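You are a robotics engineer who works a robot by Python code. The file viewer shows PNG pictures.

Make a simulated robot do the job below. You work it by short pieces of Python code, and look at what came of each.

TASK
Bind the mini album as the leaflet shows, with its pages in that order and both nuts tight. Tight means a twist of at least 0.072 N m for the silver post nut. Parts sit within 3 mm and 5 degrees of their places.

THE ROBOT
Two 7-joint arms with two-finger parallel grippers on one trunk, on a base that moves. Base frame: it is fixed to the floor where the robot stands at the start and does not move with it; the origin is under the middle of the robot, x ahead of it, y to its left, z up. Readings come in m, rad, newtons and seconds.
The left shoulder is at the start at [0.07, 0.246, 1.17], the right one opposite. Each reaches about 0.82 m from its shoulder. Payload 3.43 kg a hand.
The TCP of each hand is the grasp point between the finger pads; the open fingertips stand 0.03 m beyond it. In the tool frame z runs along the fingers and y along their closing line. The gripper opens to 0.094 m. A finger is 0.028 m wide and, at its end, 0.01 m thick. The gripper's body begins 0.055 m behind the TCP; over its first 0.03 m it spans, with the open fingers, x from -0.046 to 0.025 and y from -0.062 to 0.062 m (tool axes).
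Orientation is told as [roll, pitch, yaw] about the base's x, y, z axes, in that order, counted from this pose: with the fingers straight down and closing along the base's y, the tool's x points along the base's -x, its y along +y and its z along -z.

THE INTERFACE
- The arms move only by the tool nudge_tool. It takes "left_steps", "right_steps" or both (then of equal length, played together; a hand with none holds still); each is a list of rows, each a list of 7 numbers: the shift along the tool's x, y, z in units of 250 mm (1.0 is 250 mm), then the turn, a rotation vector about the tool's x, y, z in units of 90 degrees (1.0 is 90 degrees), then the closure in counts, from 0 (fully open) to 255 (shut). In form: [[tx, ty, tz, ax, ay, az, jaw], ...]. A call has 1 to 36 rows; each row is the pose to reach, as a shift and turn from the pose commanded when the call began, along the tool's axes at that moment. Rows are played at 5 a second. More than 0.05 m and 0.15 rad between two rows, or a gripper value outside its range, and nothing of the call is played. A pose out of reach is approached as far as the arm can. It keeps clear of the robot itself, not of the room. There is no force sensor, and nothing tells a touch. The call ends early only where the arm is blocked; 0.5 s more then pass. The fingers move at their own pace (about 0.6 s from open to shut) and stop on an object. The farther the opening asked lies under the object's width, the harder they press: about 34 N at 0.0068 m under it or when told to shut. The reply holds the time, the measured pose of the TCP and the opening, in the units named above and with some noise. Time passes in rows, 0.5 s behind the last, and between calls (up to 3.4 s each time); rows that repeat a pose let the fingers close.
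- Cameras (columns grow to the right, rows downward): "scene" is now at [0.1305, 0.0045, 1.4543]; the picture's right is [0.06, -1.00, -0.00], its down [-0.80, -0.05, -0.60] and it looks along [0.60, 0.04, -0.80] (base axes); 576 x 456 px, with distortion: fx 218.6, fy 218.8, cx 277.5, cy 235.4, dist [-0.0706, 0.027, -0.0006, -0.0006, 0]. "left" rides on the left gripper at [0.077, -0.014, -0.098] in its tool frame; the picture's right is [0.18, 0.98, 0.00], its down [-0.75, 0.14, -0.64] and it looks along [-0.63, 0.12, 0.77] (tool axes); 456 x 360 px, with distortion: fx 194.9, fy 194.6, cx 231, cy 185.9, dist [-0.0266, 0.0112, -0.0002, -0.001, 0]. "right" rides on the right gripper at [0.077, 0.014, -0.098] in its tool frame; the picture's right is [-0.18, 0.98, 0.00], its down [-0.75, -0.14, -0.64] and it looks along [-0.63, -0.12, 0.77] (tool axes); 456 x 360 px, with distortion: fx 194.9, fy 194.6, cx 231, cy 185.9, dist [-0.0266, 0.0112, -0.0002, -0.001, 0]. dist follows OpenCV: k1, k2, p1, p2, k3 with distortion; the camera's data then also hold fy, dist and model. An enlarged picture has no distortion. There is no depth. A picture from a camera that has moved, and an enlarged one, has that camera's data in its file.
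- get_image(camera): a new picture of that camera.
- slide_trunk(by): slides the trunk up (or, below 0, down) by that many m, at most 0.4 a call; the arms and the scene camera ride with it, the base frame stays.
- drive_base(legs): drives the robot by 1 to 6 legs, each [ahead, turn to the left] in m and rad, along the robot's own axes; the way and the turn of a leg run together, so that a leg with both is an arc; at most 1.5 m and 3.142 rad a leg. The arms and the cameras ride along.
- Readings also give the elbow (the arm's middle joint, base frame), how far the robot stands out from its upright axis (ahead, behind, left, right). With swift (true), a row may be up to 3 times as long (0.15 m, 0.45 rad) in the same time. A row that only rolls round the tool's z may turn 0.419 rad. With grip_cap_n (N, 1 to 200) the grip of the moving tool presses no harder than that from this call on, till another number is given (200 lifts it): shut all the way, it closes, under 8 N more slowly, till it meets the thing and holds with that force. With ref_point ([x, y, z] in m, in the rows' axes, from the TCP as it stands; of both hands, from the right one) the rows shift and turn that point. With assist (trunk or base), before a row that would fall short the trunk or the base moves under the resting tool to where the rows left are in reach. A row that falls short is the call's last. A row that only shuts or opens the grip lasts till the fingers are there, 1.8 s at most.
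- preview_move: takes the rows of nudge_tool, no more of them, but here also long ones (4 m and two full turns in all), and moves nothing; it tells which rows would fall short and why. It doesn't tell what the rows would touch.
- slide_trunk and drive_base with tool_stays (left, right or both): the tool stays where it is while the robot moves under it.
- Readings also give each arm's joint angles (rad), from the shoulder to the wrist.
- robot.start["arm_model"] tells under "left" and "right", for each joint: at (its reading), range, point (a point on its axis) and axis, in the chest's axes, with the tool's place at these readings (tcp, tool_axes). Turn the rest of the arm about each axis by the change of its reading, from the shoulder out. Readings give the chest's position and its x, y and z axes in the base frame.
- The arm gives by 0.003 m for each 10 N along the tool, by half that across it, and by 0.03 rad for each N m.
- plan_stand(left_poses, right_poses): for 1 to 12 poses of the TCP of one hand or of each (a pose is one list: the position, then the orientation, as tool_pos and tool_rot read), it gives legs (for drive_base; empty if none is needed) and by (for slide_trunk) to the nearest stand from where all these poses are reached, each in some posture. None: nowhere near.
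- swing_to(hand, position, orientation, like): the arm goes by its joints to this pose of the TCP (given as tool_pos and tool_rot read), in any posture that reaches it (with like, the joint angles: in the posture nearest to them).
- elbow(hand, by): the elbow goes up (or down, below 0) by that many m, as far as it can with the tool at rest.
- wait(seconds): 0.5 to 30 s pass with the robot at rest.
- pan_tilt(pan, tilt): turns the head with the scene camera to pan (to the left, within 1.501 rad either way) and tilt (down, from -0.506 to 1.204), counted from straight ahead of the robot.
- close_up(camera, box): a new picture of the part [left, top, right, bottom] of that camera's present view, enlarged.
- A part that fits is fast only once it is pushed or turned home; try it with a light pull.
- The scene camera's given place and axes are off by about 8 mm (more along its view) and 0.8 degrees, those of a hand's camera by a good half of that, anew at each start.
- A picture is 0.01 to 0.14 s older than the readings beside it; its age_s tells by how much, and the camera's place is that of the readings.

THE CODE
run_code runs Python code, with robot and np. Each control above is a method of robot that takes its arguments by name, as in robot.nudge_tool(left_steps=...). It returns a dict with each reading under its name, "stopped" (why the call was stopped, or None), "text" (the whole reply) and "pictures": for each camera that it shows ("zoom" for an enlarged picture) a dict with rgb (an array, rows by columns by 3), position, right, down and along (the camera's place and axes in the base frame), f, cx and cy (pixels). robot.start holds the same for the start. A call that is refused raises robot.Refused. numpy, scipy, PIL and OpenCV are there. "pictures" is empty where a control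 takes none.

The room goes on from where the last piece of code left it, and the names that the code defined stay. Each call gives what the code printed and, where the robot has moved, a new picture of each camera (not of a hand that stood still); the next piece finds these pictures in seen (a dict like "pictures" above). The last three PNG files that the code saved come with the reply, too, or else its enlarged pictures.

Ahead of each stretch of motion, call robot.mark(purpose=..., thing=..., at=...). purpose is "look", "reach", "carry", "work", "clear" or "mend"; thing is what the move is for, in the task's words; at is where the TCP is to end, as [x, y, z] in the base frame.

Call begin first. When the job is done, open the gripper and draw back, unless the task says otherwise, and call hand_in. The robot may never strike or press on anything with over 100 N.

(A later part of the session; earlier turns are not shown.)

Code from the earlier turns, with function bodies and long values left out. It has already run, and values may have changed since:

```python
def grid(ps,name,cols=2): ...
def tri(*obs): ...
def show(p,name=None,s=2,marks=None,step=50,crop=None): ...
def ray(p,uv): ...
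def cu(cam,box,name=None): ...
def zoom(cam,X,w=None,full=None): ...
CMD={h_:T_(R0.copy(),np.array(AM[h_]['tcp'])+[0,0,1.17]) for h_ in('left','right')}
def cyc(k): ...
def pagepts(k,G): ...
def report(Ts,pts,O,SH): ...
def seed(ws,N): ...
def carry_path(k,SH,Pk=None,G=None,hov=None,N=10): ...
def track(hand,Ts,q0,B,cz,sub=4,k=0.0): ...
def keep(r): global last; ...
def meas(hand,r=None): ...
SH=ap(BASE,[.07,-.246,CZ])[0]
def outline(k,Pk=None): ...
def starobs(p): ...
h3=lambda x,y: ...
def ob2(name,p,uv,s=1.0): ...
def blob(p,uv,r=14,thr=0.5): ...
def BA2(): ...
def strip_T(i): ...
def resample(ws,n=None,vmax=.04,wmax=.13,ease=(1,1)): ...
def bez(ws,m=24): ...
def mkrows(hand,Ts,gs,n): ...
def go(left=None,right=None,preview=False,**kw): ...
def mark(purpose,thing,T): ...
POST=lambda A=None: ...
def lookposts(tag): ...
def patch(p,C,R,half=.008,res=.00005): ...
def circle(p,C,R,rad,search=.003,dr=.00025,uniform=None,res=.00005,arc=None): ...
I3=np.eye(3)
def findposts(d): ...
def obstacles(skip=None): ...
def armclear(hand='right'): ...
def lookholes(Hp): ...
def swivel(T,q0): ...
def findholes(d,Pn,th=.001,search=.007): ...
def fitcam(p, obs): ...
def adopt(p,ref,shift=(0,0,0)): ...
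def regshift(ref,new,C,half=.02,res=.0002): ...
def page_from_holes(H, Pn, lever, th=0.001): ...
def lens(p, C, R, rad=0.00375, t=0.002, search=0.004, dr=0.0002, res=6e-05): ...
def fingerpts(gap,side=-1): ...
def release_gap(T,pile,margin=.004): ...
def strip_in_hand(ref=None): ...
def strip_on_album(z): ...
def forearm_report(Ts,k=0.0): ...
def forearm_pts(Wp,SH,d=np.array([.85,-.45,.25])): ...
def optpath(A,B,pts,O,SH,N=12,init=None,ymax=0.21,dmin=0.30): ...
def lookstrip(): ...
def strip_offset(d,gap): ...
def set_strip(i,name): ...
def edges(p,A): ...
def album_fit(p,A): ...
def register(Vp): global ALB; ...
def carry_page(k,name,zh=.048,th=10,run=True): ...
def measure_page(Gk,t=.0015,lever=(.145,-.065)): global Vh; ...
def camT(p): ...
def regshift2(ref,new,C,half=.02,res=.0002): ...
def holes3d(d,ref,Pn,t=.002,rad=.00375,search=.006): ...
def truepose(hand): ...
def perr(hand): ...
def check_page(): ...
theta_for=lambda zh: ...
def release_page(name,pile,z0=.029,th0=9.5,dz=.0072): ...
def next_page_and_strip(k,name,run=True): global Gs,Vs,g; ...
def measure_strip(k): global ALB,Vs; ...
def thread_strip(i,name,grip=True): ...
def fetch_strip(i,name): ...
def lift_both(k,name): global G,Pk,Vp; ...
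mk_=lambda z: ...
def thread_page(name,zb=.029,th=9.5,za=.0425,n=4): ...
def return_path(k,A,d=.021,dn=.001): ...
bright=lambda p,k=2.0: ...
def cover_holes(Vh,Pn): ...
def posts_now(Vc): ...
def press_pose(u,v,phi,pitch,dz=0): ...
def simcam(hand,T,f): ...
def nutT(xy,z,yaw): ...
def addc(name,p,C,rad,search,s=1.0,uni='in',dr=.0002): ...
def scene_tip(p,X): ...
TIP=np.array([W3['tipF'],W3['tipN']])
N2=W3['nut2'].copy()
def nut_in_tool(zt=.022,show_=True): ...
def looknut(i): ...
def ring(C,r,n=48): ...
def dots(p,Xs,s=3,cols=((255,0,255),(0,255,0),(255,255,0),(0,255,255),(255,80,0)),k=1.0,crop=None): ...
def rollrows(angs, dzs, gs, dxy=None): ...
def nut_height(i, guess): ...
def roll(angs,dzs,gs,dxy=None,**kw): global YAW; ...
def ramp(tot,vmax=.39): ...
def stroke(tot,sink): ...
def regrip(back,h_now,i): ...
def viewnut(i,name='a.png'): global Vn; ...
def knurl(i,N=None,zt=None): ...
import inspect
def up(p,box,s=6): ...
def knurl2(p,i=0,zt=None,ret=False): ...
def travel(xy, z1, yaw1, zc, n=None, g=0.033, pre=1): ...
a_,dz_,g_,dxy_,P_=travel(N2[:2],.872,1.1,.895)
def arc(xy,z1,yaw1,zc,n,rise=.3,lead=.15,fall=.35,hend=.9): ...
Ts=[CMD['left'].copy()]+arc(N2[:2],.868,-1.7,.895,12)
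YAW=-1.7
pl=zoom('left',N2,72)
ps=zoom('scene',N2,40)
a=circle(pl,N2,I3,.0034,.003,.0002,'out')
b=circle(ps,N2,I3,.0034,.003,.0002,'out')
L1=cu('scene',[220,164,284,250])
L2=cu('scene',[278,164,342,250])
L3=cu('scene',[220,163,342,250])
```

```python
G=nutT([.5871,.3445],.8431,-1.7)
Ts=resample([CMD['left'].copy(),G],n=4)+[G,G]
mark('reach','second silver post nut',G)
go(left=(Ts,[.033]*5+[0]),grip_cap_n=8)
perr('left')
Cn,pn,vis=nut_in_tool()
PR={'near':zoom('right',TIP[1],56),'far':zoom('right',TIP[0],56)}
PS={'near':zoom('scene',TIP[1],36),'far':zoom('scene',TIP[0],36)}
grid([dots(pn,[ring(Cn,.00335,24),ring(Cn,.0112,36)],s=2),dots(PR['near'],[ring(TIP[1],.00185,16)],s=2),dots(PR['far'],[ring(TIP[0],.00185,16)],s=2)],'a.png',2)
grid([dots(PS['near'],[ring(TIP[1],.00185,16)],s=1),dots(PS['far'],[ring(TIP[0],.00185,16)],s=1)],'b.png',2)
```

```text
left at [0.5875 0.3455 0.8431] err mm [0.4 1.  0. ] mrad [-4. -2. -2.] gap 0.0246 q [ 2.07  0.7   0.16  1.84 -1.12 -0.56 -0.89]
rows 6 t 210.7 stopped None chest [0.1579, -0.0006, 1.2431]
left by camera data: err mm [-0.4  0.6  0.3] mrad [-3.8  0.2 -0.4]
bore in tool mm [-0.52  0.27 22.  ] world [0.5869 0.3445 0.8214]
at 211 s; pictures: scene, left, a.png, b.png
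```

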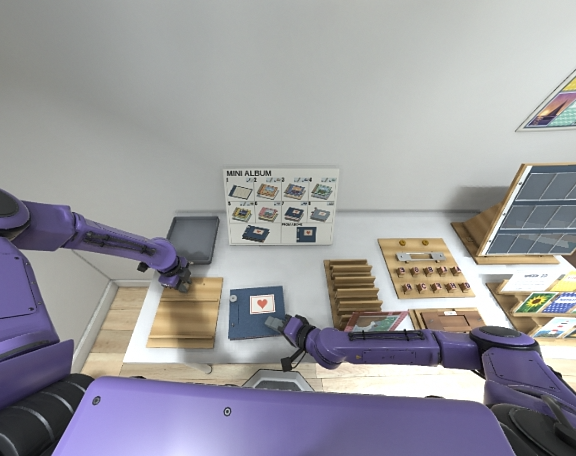

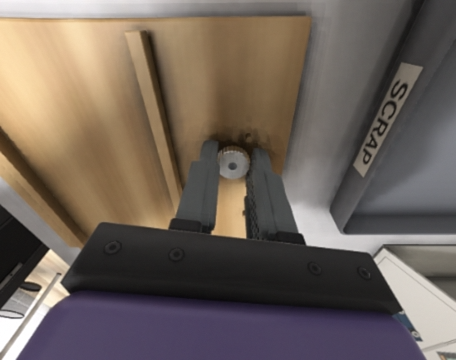

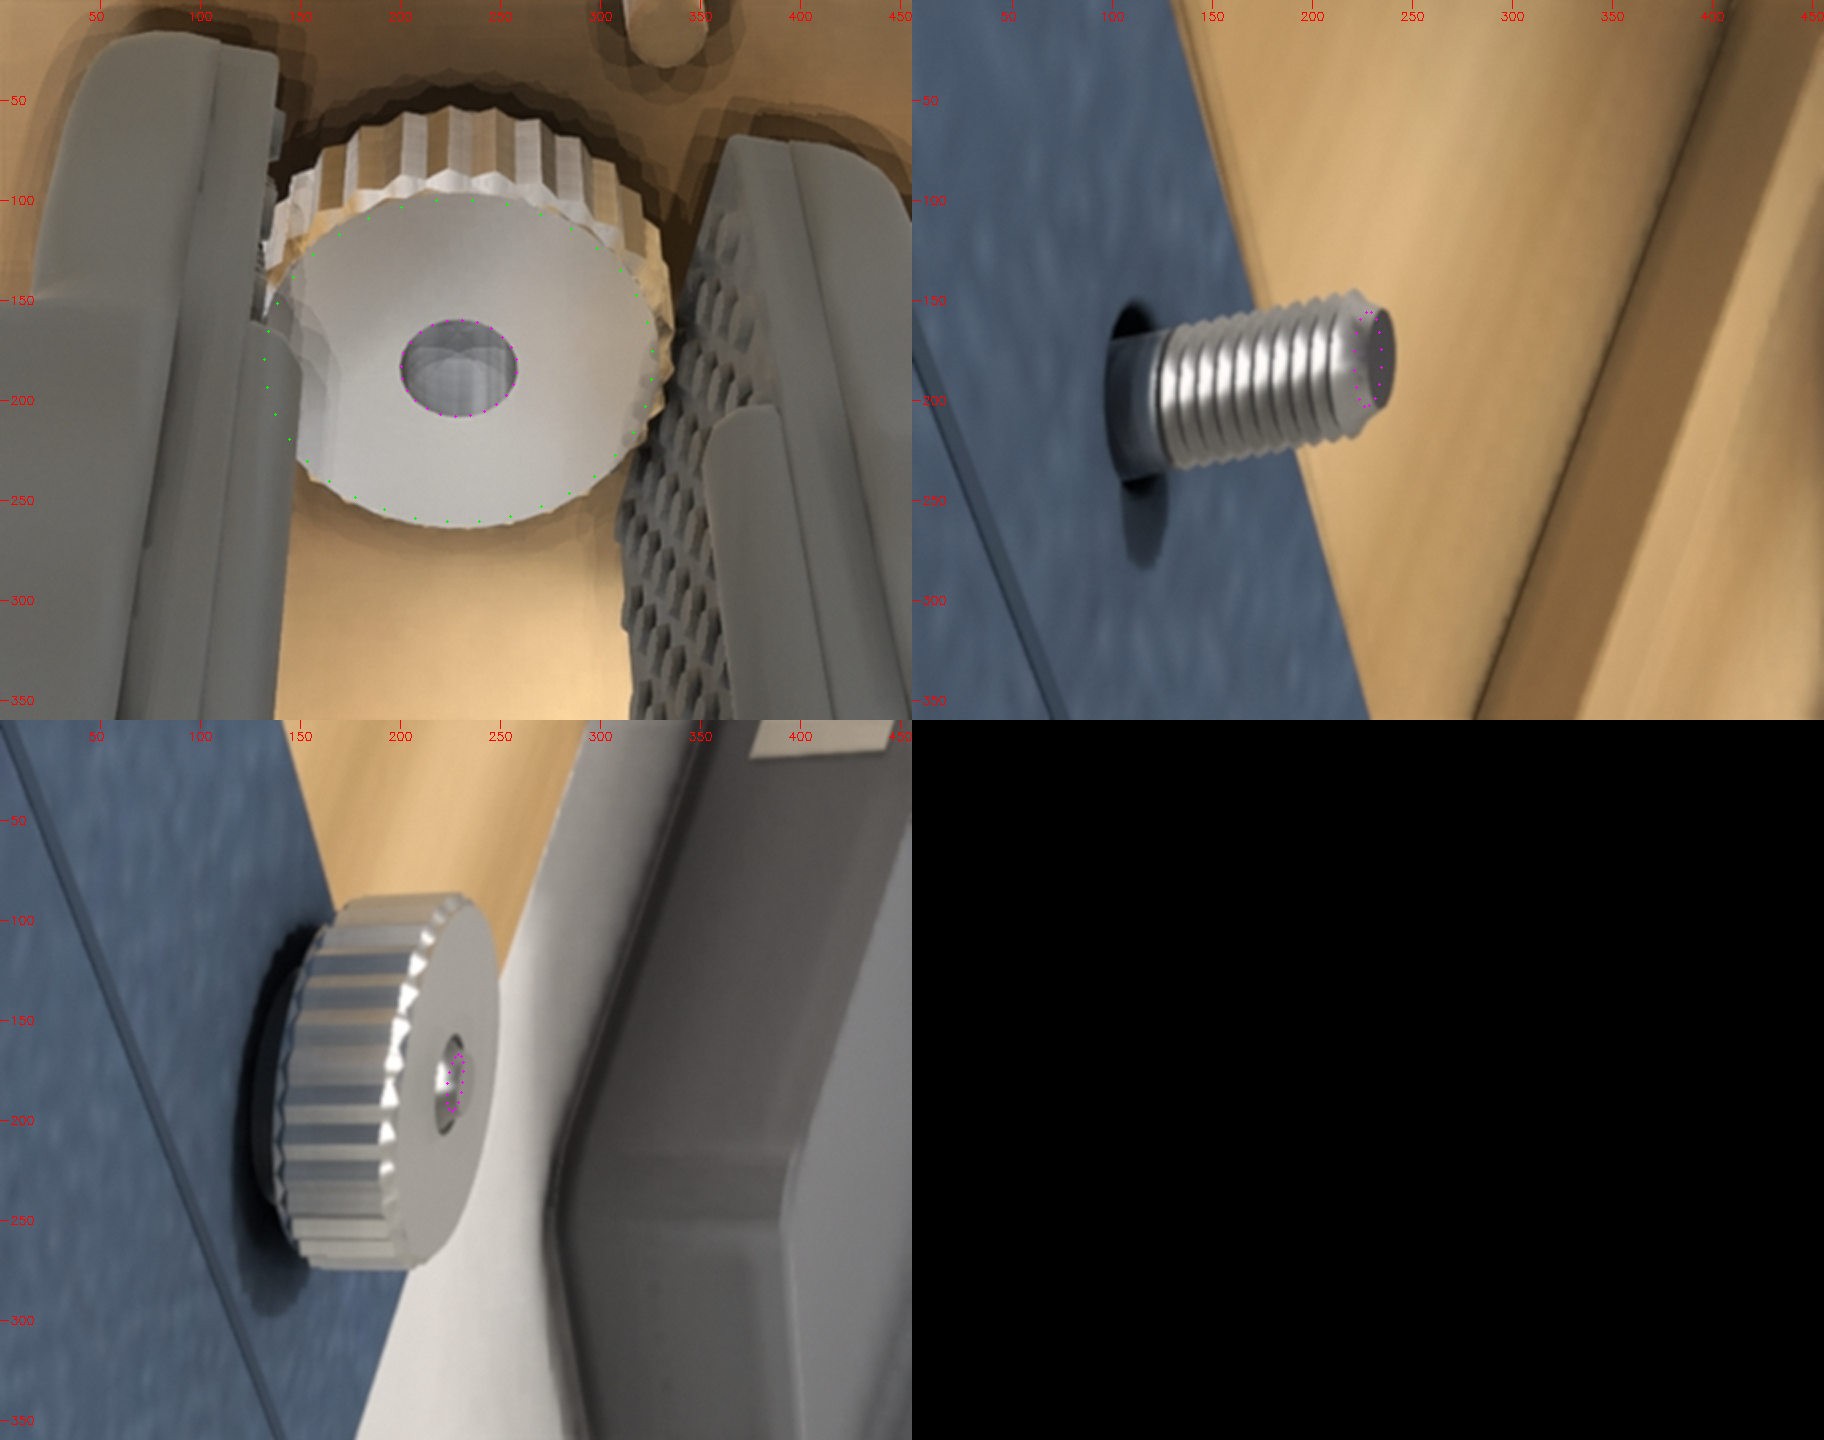

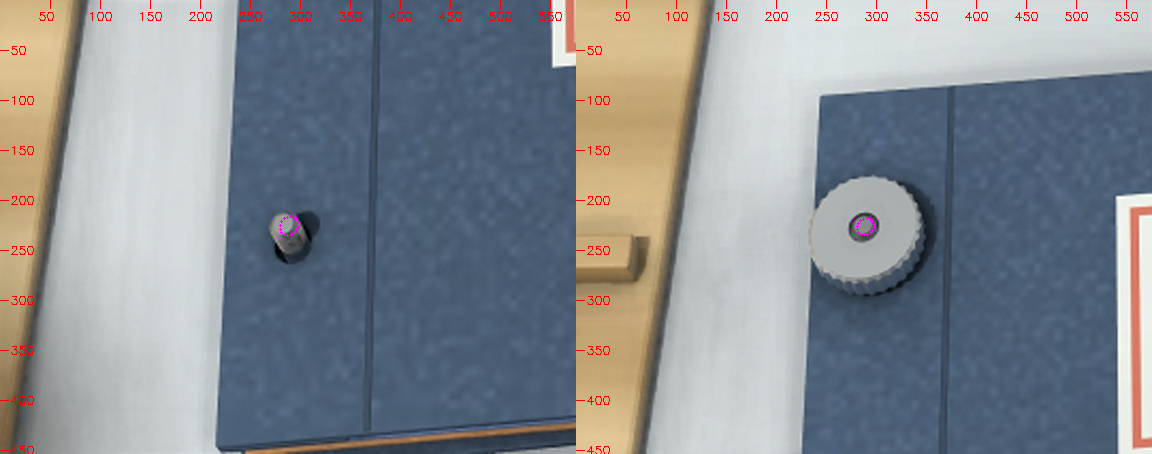

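```python
res={}
for k,i in(('near',1),('far',0)):
    s_=circle(PS[k],TIP[i],I3,.00185,.002,.0002,'in'); r_=circle(PR[k],TIP[i]+[0,0,.0004],I3,.00185,.003,.0002,'in')
    X,e=tri((PS[k],s_[0]),(PR[k],r_[0])); res[k]=(s_,r_,X)
    print(k,s_[0].round(1),r_[0].round(1),'scene on z',s_[1].round(4),'tri',X.round(4),e)
grid([res[k][j][2] for k in res for j in(0,1)],'a.png',4)
print('dist',np.linalg.norm(res['near'][2]-res['far'][2]),np.linalg.norm(res['near'][0][1]-res['far'][0][1]),np.linalg.norm(TIP[0]-TIP[1]))
Ts=arc(TIP[1][:2]+[.0004,.0006],.8836,1.25,.897,23,rise=.25,lead=.12,fall=.25,hend=.88)
print(np.array([T[:3,3] for T in Ts]).round(3)[:8])
go(left=(Ts,[0]*len(Ts)),preview=True)
print(SH, 'right cam',PR['near']['position'])
```

```text
near [283.  223.5] [234.2 178.8] scene on z [0.4623 0.1512 0.8436] tri [0.4625 0.151  0.8438] [0.0002, 0.0002]
far [286.4 224.8] [224. 194.] scene on z [0.5455 0.1635 0.8436] tri [0.5465 0.163  0.8429] [0.001, 0.001]
dist 0.08486829689671925 0.08411485274992637 0.08419731758648571
[[0.587 0.344 0.847]
 [0.587 0.344 0.858]
 [0.587 0.344 0.872]
 [0.585 0.342 0.885]
 [0.581 0.336 0.894]
 [0.576 0.327 0.897]
 [0.569 0.316 0.897]
 [0.56  0.303 0.897]]
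PREVIEW 23 every row is in reach
[ 0.2278 -0.2475  1.2423] right cam [ 0.3641 -0.0067  0.9169]
at 211 s; pictures: scene, a.png
```

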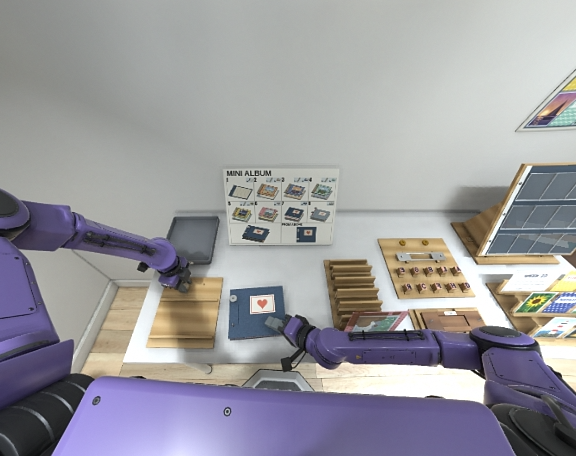

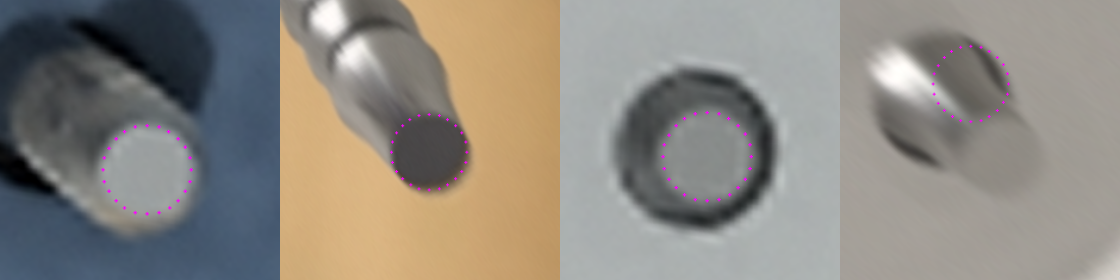

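```python
VEC=res['near'][0][1]-res['far'][0][1]
TIP[1]=[.4620,.1509,.8436]; TIP[0]=TIP[1]-VEC
dR=fitcam(PR['near'],[(PR['near'],res['near'][1][0],TIP[1])])
Ts=arc([.4620,.1503],.8836,1.0,.897,21,rise=.25,lead=.14,fall=.25,hend=.88)
mark('carry','second silver post nut',Ts[-1])
go(left=(Ts,[0]*len(Ts))); YAW=1.0
perr('left')
Cn,pn,vis=nut_in_tool()
Ln=looknut(1)
o_=circle(Ln['o'],TIP[0]-[0,0,.0013],I3,.0033,.004,.0002,'out')
print('far nut bore by left cam',o_[1].round(4),'-> near tip',(o_[1]+VEC).round(4),' nut - tip mm',((Cn-o_[1]-VEC)*1000).round(2))
pr_=dict(Ln['r'],d=dR)
grid([dots(pn,[ring(Cn,.00335,24)],s=2),dots(Ln['o'],[ring(o_[1],.0033,24)],s=2),dots(pr_,[ring(TIP[1],.00185,16),ring(Cn,.0033,16),ring(Cn-[0,0,.012],.009,36),ring(Cn-[0,0,.0005],.012,48)],s=2),show(Ln['l'])],'a.png',2)
```

```text
left at [0.4619 0.151  0.8835] err mm [-0.1  0.7 -0.1] mrad [ 1. -2. -2.] gap 0.0243 q [ 2.31 -0.28  0.26  2.33  0.21  0.06  1.14]
rows 21 t 215.4 stopped None chest [0.1579, -0.0007, 1.2435]
left by camera data: err mm [-0.8 -0.4  0.5] mrad [ 2.8 -1.3 -2.4]
bore in tool mm [-0.56  0.24 22.  ] world [0.4614 0.1506 0.8621]
far nut bore by left cam [0.5464 0.1644 0.8423] -> near tip [0.4632 0.1521 0.8423]  nut - tip mm [-1.8  -1.53 19.82]
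at 215 s; pictures: scene, left, a.png
```

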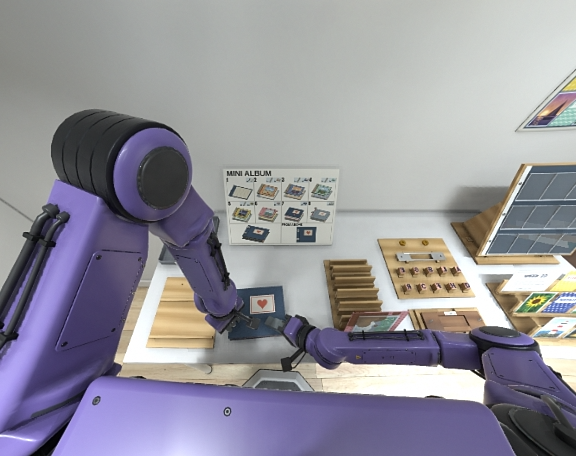

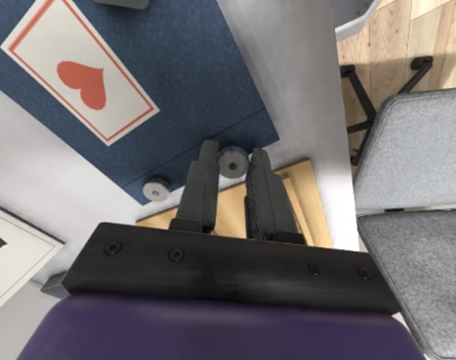

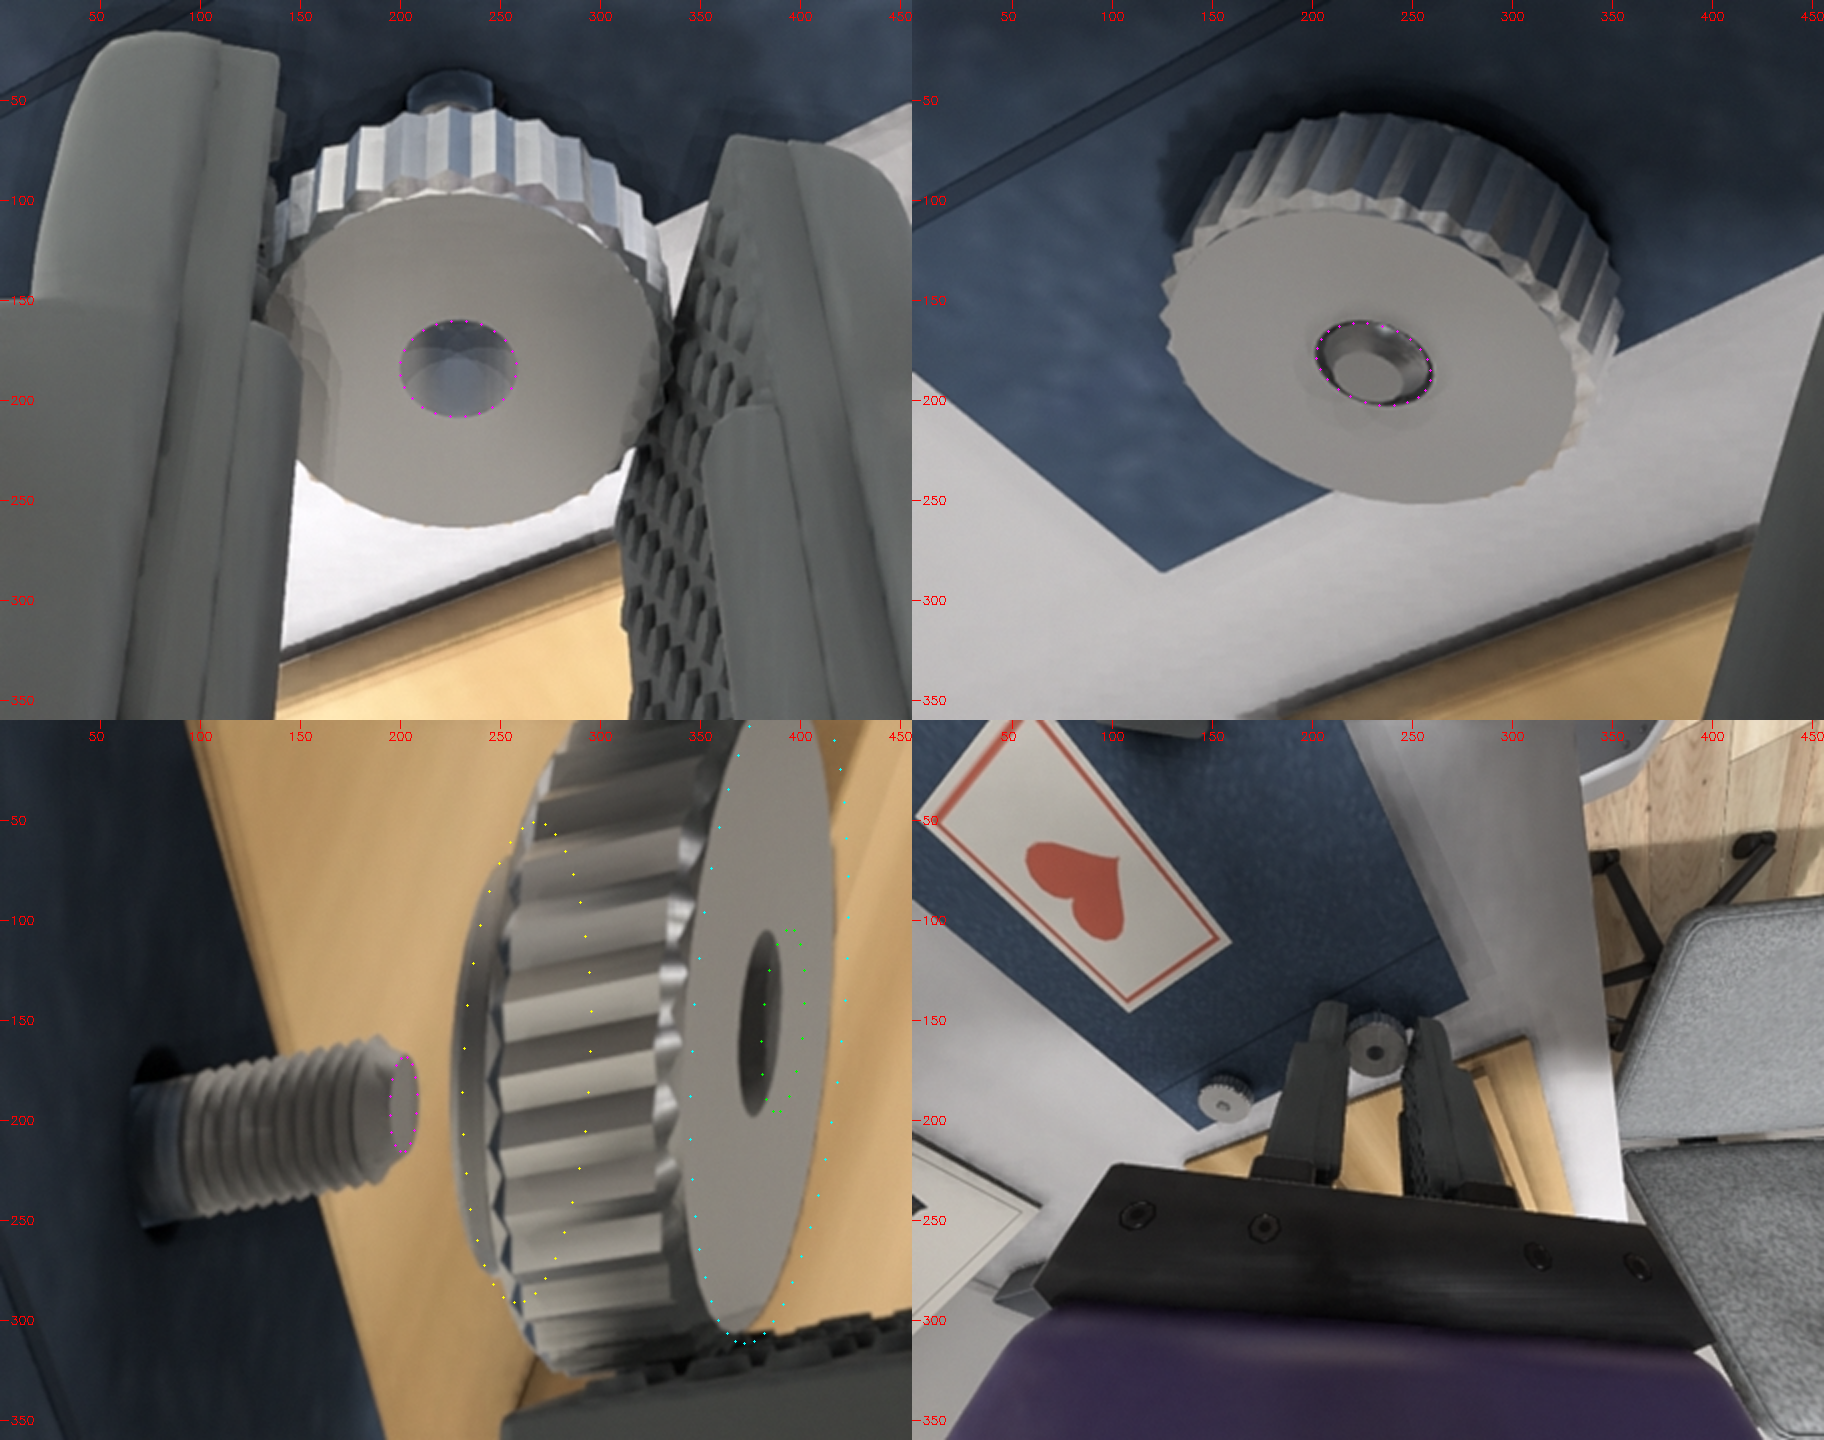

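```python
pS=zoom('scene',Cn,36)
pb=zoom('left',np.r_[TIP[1][:2],.830],40)
grid([dots(pS,[ring(Cn,.0033,16),ring(Cn,.0115,36),ring(TIP[1],.00185,12)],s=2,k=1.3),dots(pb,[ring(np.r_[TIP[1][:2],.830],.003,24)],s=2,k=1.6)],'a.png',1)
print(pS['position'])
```

```text
[0.2878 0.0041 1.528 ]
at 215 s; pictures: a.png
```

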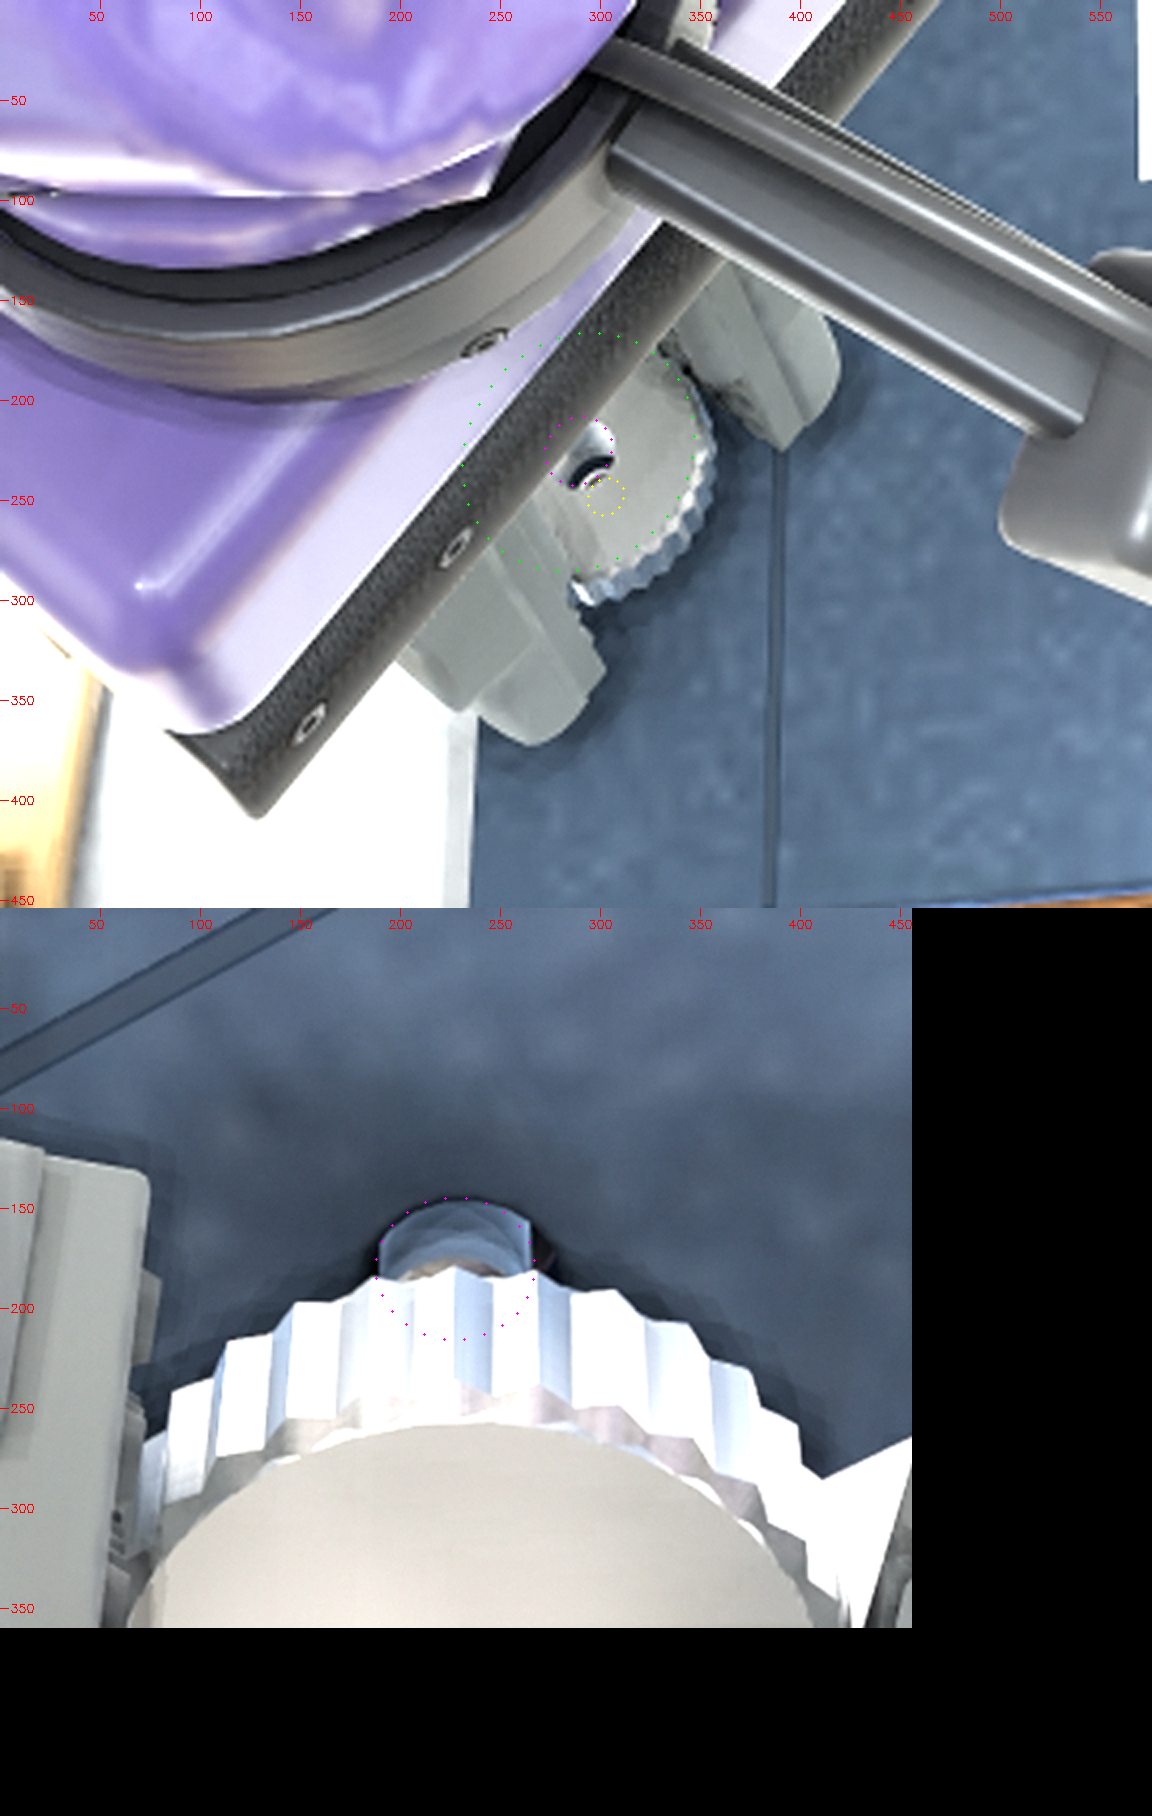

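```python
xy=CMD['left'][:2,3]+[.0007,.0006]
Ts=[nutT(xy,z,1.0) for z in(.8825,.880,.877,.874,.871,.8688,.8674)]
mark('carry','second silver post nut',Ts[-1])
go(left=(Ts,[0]*len(Ts)))
perr('left')
Cn,pn,vis=nut_in_tool()
h=nut_height(1,.003)
viewnut(1,'a.png')
a_=ramp(4.5,.4); print(robot.preview_move(left_steps=rollrows(a_,a_/4.5*.0015,0))['text'])
print(last['text'])
```

```text
left at [0.4618 0.151  0.8691] err mm [-0.9  0.1  1.7] mrad [ 1. -2. -2.] gap 0.0243 q [ 2.25 -0.28  0.24  2.3   0.2   0.1   1.12]
rows 7 t 217.1 stopped None chest [0.1578, -0.0008, 1.2436]
left by camera data: err mm [-0.7  1.5  1.1] mrad [ 1.2 -3.7 -2.8]
bore in tool mm [-0.34  0.22 22.  ] world [0.4621 0.1529 0.8465]
nut top over tip 2.25 mm (side -0.3, score 89); collar over cover 3.85 mm
every row is in reach
time_s: 217.1
left_tool_pos: [0.4618, 0.151, 0.8691]
left_tool_rot: [-0.001, -0.002, 0.998]
left_finger_gap: 0.0243
left_joint angles: [2.246, -0.281, 0.241, 2.299, 0.195, 0.099, 1.124]
left_elbow: [0.4627, 0.1571, 1.3922]
right_tool_pos: [0.4676, 0.0205, 0.8519]
right_tool_rot: [1.017, 0.004, -0.507]
right_finger_gap: 0.0001
right_joint angles: [0.712, 0.794, 1.365, 2.128, -0.501, 0.6, -0.583]
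right_elbow: [0.3708, -0.4317, 1.0729]
left joints allow a turn about the tool's z of: [0.873, -5.236]
trunk travel left (down, up): [-0.823, 0.017]
robot x, y, heading: [0.1595, -0.0042, -0.001]
stands out: [0.379, 0.272, 0.313, 0.501]
chest position: [0.1578, -0.0008, 1.2436]
chest axes: [[1.0, -0.0034, 0.0003], [0.0034, 1.0, 0.0001], [-0.0003, -0.0001, 1.0]]
head pan, tilt: [0.059, 0.925]
at 217 s; pictures: scene, left, a.png
```

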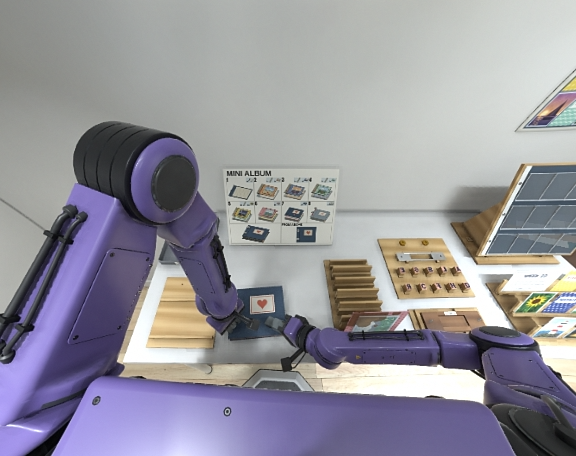

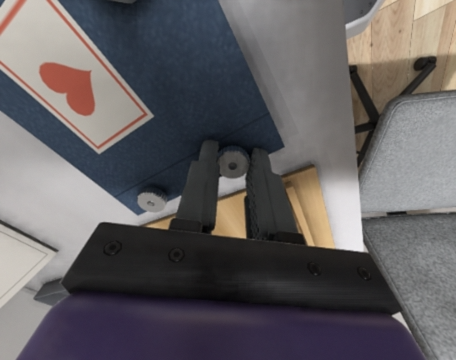

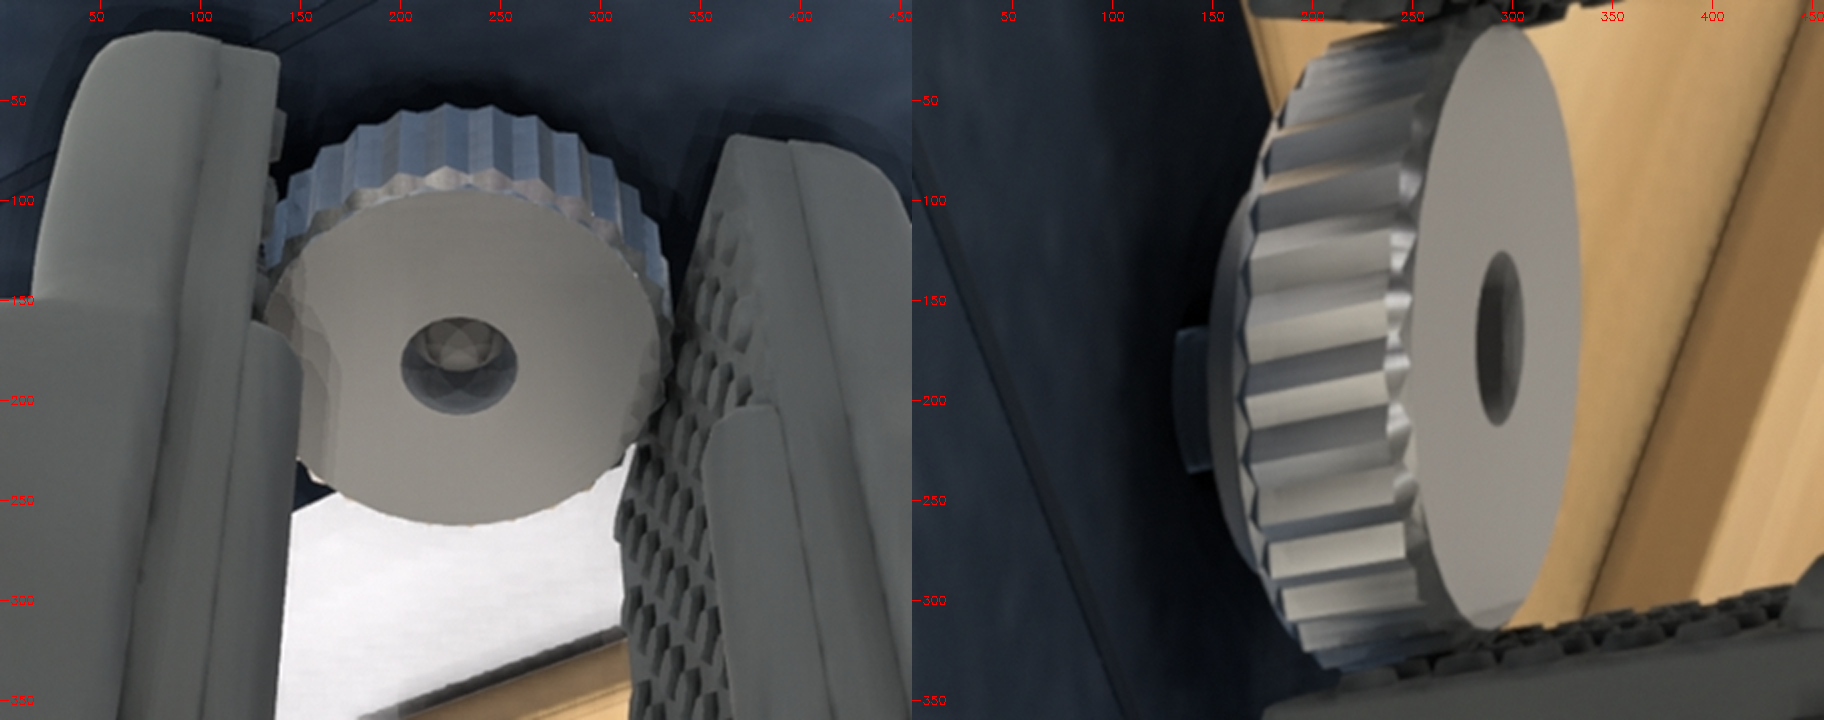

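```python
for tot in(.8,1.2,3.,4.5,5.2,6.,-1.5,-2.5,-3.2):
    a_=np.sign(tot)*ramp(abs(tot),.4); print(tot,robot.preview_move(left_steps=rollrows(a_,a_*0,0))['text'])
am=robot.start['arm_model']['left']
print(am if len(str(am))<2500 else str(am)[:2500])
```

```text
0.8 every row is in reach
1.2 every row is in reach
3.0 every row is in reach
4.5 every row is in reach
5.2 left hand would fall short: row 13, 14, 15 (row 13: the arm would meet the robot's body; short by 0.0 m and 0.122 rad; another posture of the arm reaches the last pose; with assist the robot looks for a place from which the rows are in reach)
6.0 left hand would fall short: row 13, 14, 15, 16, 17 (row 13: the arm would meet the robot's body; short by 0.0 m and 0.122 rad; another posture of the arm reaches the last pose; with assist the robot looks for a place from which the rows are in reach)
-1.5 every row is in reach
-2.5 every row is in reach
-3.2 every row is in reach
{'at': [2.70701, 0.04433, 0.08709, 1.72351, 0.22497, -1.16064, 0.42795], 'range': [[-1.15192, 2.96706], [-0.40143, 2.56563], [-2.56563, 2.56563], [0.03491, 2.51327], [-2.86234, 2.86234], [-2.86234, 2.86234], [-3.00197, 3.00197]], 'point': [[0.0699, 0.1772, 0.0001], [0.0699, 0.2465, 0.0], [0.1064, 0.2503, 0.0788], [0.2185, 0.2567, 0.2501], [0.3238, 0.2477, 0.216], [0.5128, 0.2266, 0.0912], [0.5128, 0.2266, 0.0362]], 'axis': [[0.0, -1.0, 0.0001], [-0.9071, 0.0001, 0.4209], [-0.4205, -0.0444, -0.9062], [0.0603, 0.9952, -0.0768], [-0.8308, 0.0927, 0.5489], [-0.3596, -0.7878, 0.5001], [-0.0003, 0.0, 1.0]], 'slides': [False, False, False, False, False, False, False], 'tcp': [0.5128, 0.2266, -0.0988], 'tool_axes': [[-1.0, 0.0001, -0.0003], [0.0001, 1.0, 0.0], [0.0003, 0.0, -1.0]]}
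at 217 s; pictures: scene
```

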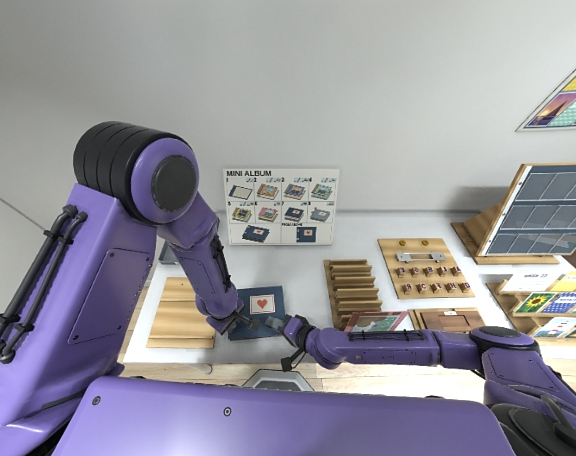

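```python
mark('work','second silver post nut',nutT(CMD['left'][:2,3],CMD['left'][2,3]-.001,0))
stroke(4.1,.0012)
perr('left'); Cn,pn,vis=nut_in_tool()
def protr(i,h):
    # height of the post tip over the nut's top, from the left camera alone
    T=truepose('left'); C=np.r_[T[:2,3],TIP[i][2]+h]; p=zoom('left',C,72)
    a=circle(p,C,I3,.0033,.003,.0002,'out'); C=a[1]
    t_=circle(p,C-[0,0,h],I3,.00185,.0012,.0002,'in'); o,d_=ray(p,t_[0]); s_=((C-o)[:2]@d_[:2])/(d_[:2]@d_[:2]); z=(o+s_*d_)[2]-C[2]
    print('nut top over tip %.2f mm'%(-z*1000)); return -z
protr(1,.0016)
viewnut(1,'a.png')
a_=-ramp(6.6,.41); print(robot.preview_move(left_steps=rollrows(a_,a_*0,.033))['text'])
```

```text
t 220.1 yaw -3.10 err mm [-1.1  1.2  1.5] mrad [ 3. -3.  1.] gap 0.0237 q [ 2.26 -0.34  0.23  2.3  -0.3   0.1  -2.45] stopped None
left by camera data: err mm [-2.2 -1.   1.9] mrad [ 2.2 -2.9 -1. ]
bore in tool mm [-0.81  0.32 22.  ] world [0.4598 0.1496 0.8461]
nut top over tip 2.35 mm
every row is in reach
at 220 s; pictures: scene, left, a.png
```

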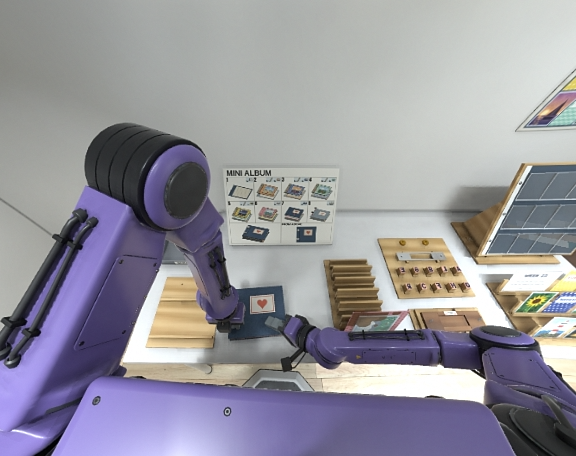

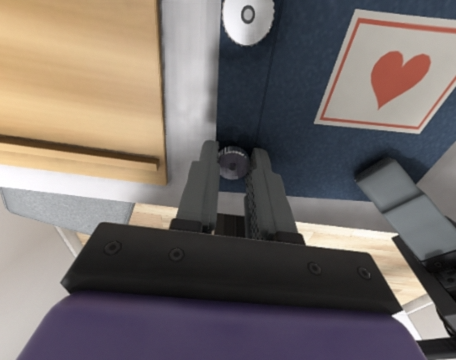

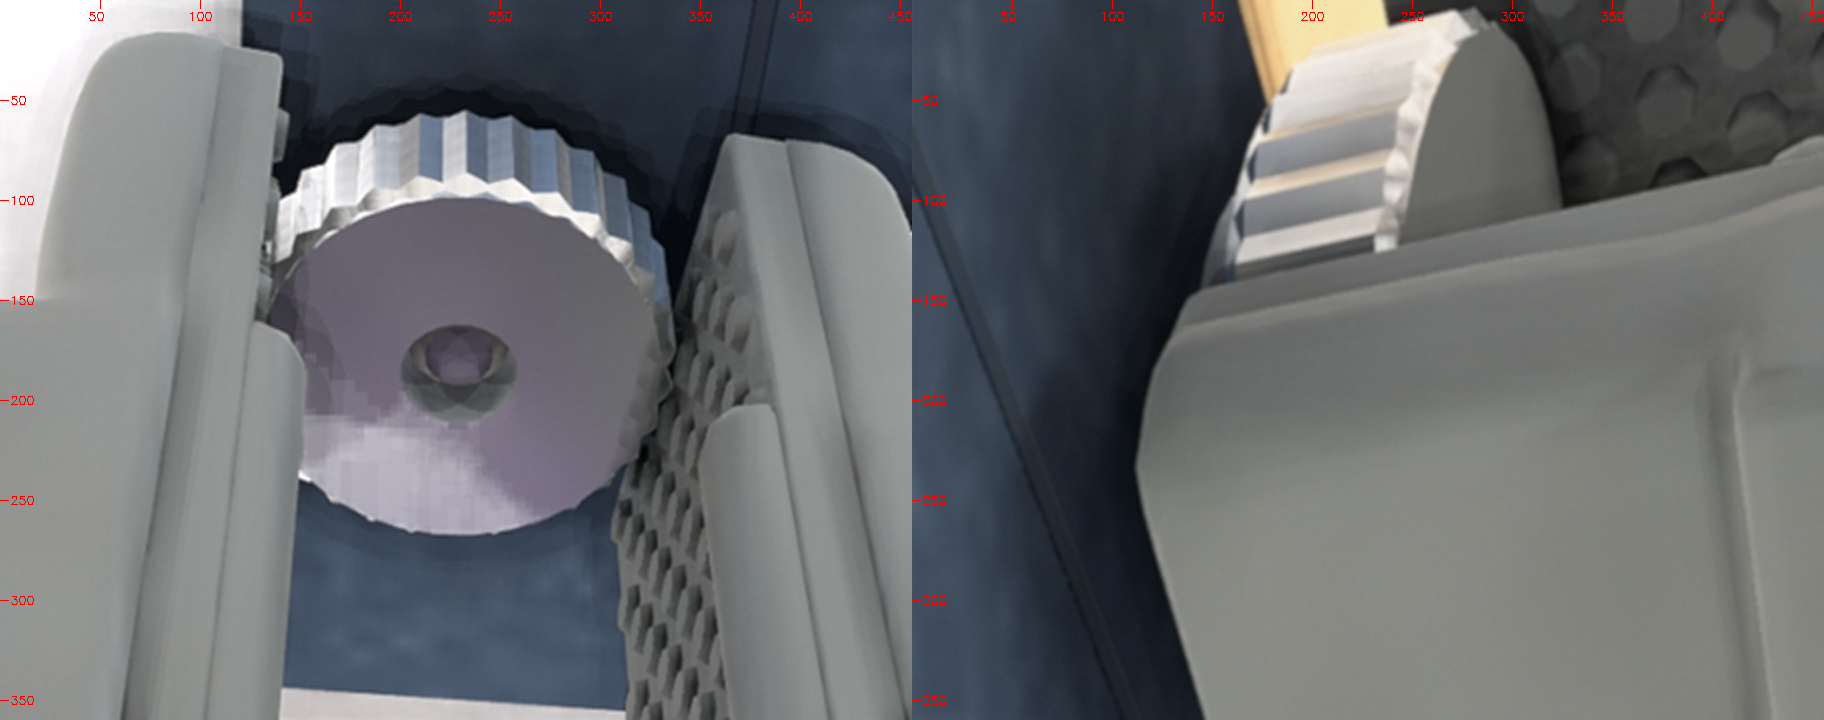

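```python
def regrip2(back,z,xy=None,**kw):
    T0=CMD['left']; d=np.r_[T0[:2,3] if xy is None else xy,z]-T0[:3,3]; L=d@T0[:3,:3]; a_=-ramp(back,.41); n=len(a_)
    f=np.r_[0,np.minimum(1,np.arange(1,n+1)/4),1,1]
    roll(np.r_[0,a_,a_[-1],a_[-1]],f*L[2],[.033]*(n+2)+[0],f[:,None]*L[:2],**kw)
    assert .021<last['left_finger_gap']<.026
mark('work','second silver post nut',nutT([.4617,.151],.866,0))
regrip2(6.6,.8436+.0016+.022,[.4617,.1510])
Cn,pn,vis=nut_in_tool(); knurl2(pn,1,zt=Cn[2]); perr('left')
stroke(6.6,.001)
Cn,pn,vis=nut_in_tool(); knurl2(pn,1,zt=Cn[2]); perr('left')
viewnut(1,'a.png')
```

```text
t 225.7 yaw 3.50 err mm [-0.2  0.3  1.1] mrad [ 0. -1.  0.] gap 0.0242 q [1.66 0.77 0.81 2.3  0.78 1.2  1.66] stopped None
bore in tool mm [ 0.8   0.14 22.  ] world [0.4626 0.1511 0.8467]
hand yaw 20.6; tooth in hand 6.05 deg; in room 2.60 deg (of 12); ring r 12.59 amp 6527; C [0.4626 0.1511 0.8467]
left by camera data: err mm [ 0.1 -0.   1.5] mrad [-1.7 -1.   0.3]
t 230.2 yaw -3.10 err mm [ 0.3  0.7 -0.3] mrad [ 3. -4. -6.] gap 0.0242 q [ 2.26 -0.33  0.23  2.3  -0.24  0.1  -2.51] stopped None
bore in tool mm [-0.71  0.33 22.  ] world [0.46   0.1488 0.843 ]
hand yaw 2.0; tooth in hand 2.15 deg; in room 4.16 deg (of 12); ring r 12.29 amp 10013; C [0.46   0.1488 0.843 ]
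left by camera data: err mm [-1.1 -1.9 -1.2] mrad [ 2.  -4.6 -6.5]
at 230 s; pictures: scene, a.png
```

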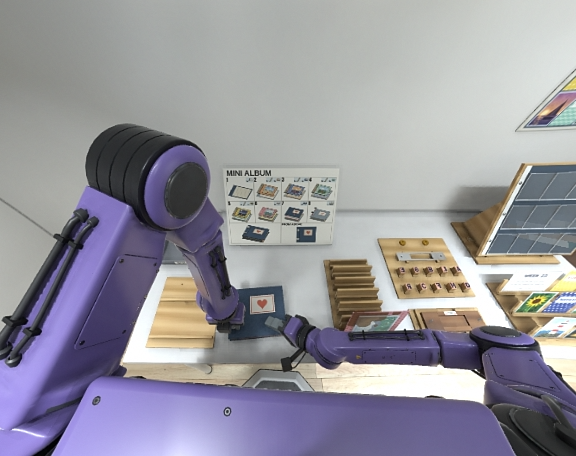

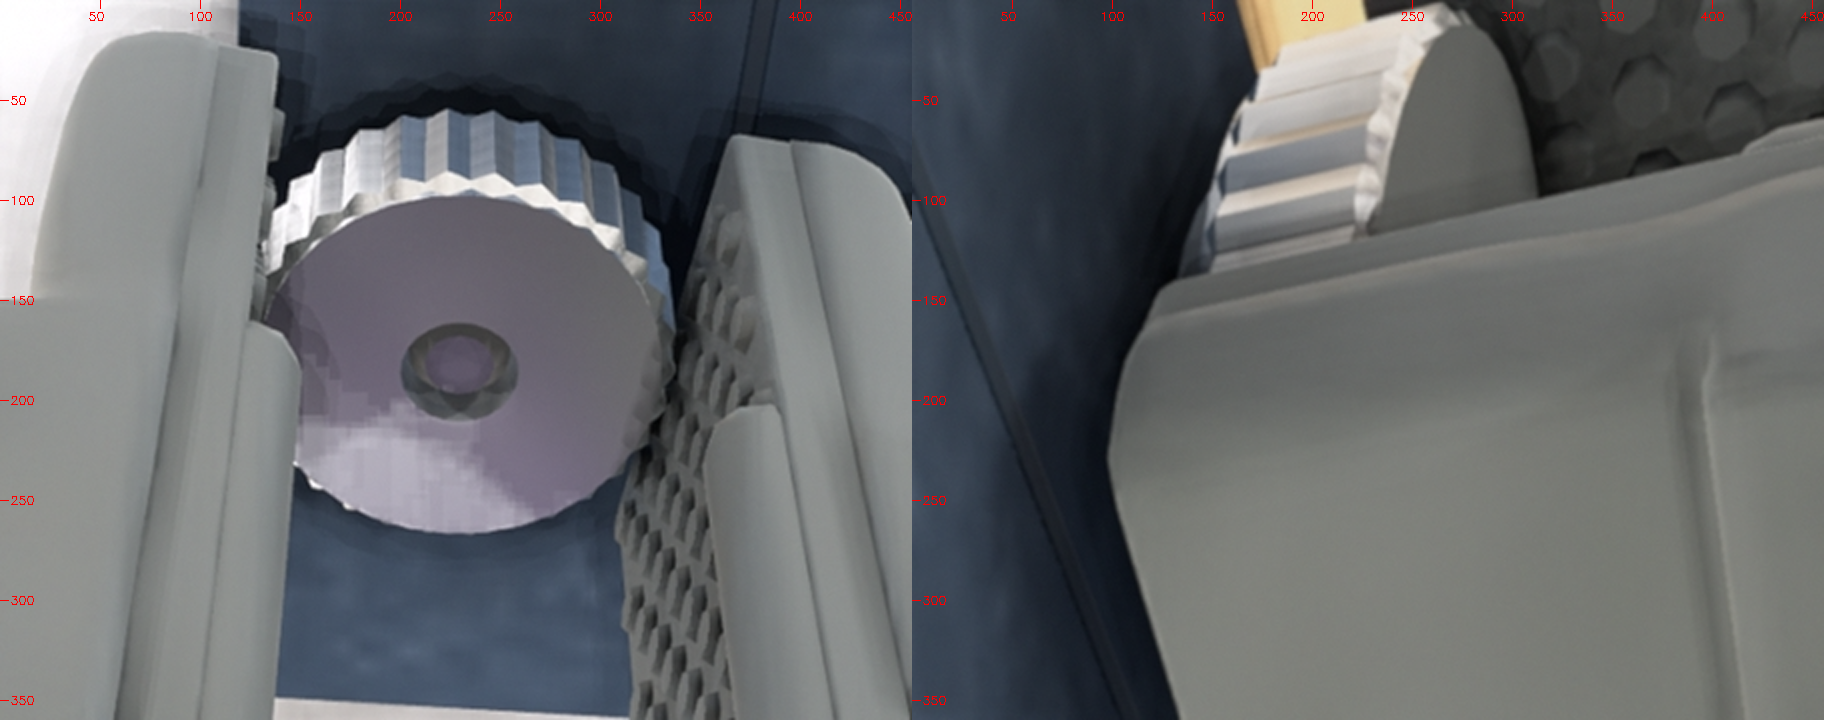

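```python
mark('work','second silver post nut',nutT([.4615,.1508],.865,0))
regrip2(6.2,.8436+.0005+.022,[.4615,.1508])
stroke(6.2,.001)
Cn,pn,vis=nut_in_tool(); knurl2(pn,1,zt=Cn[2]); perr('left')
viewnut(1,'a.png')
```

```text
t 235.5 yaw 3.10 err mm [-1.5  0.9  0.3] mrad [ 4.  4. -1.] gap 0.0249 q [1.72 0.72 0.75 2.29 0.83 1.14 1.31] stopped None
t 239.7 yaw -3.10 err mm [-0.9  0.1  0.3] mrad [ 1.  1. -1.] gap 0.0239 q [ 2.25 -0.34  0.23  2.29 -0.35  0.11 -2.39] stopped None
bore in tool mm [-0.41  0.33 22.  ] world [0.4602 0.1483 0.8432]
hand yaw 2.3; tooth in hand 8.59 deg; in room 10.93 deg (of 12); ring r 12.34 amp 12007; C [0.4602 0.1483 0.8432]
left by camera data: err mm [-0.9 -2.1  0.1] mrad [-0.3 -0.1 -0.7]
at 240 s; pictures: scene, a.png
```

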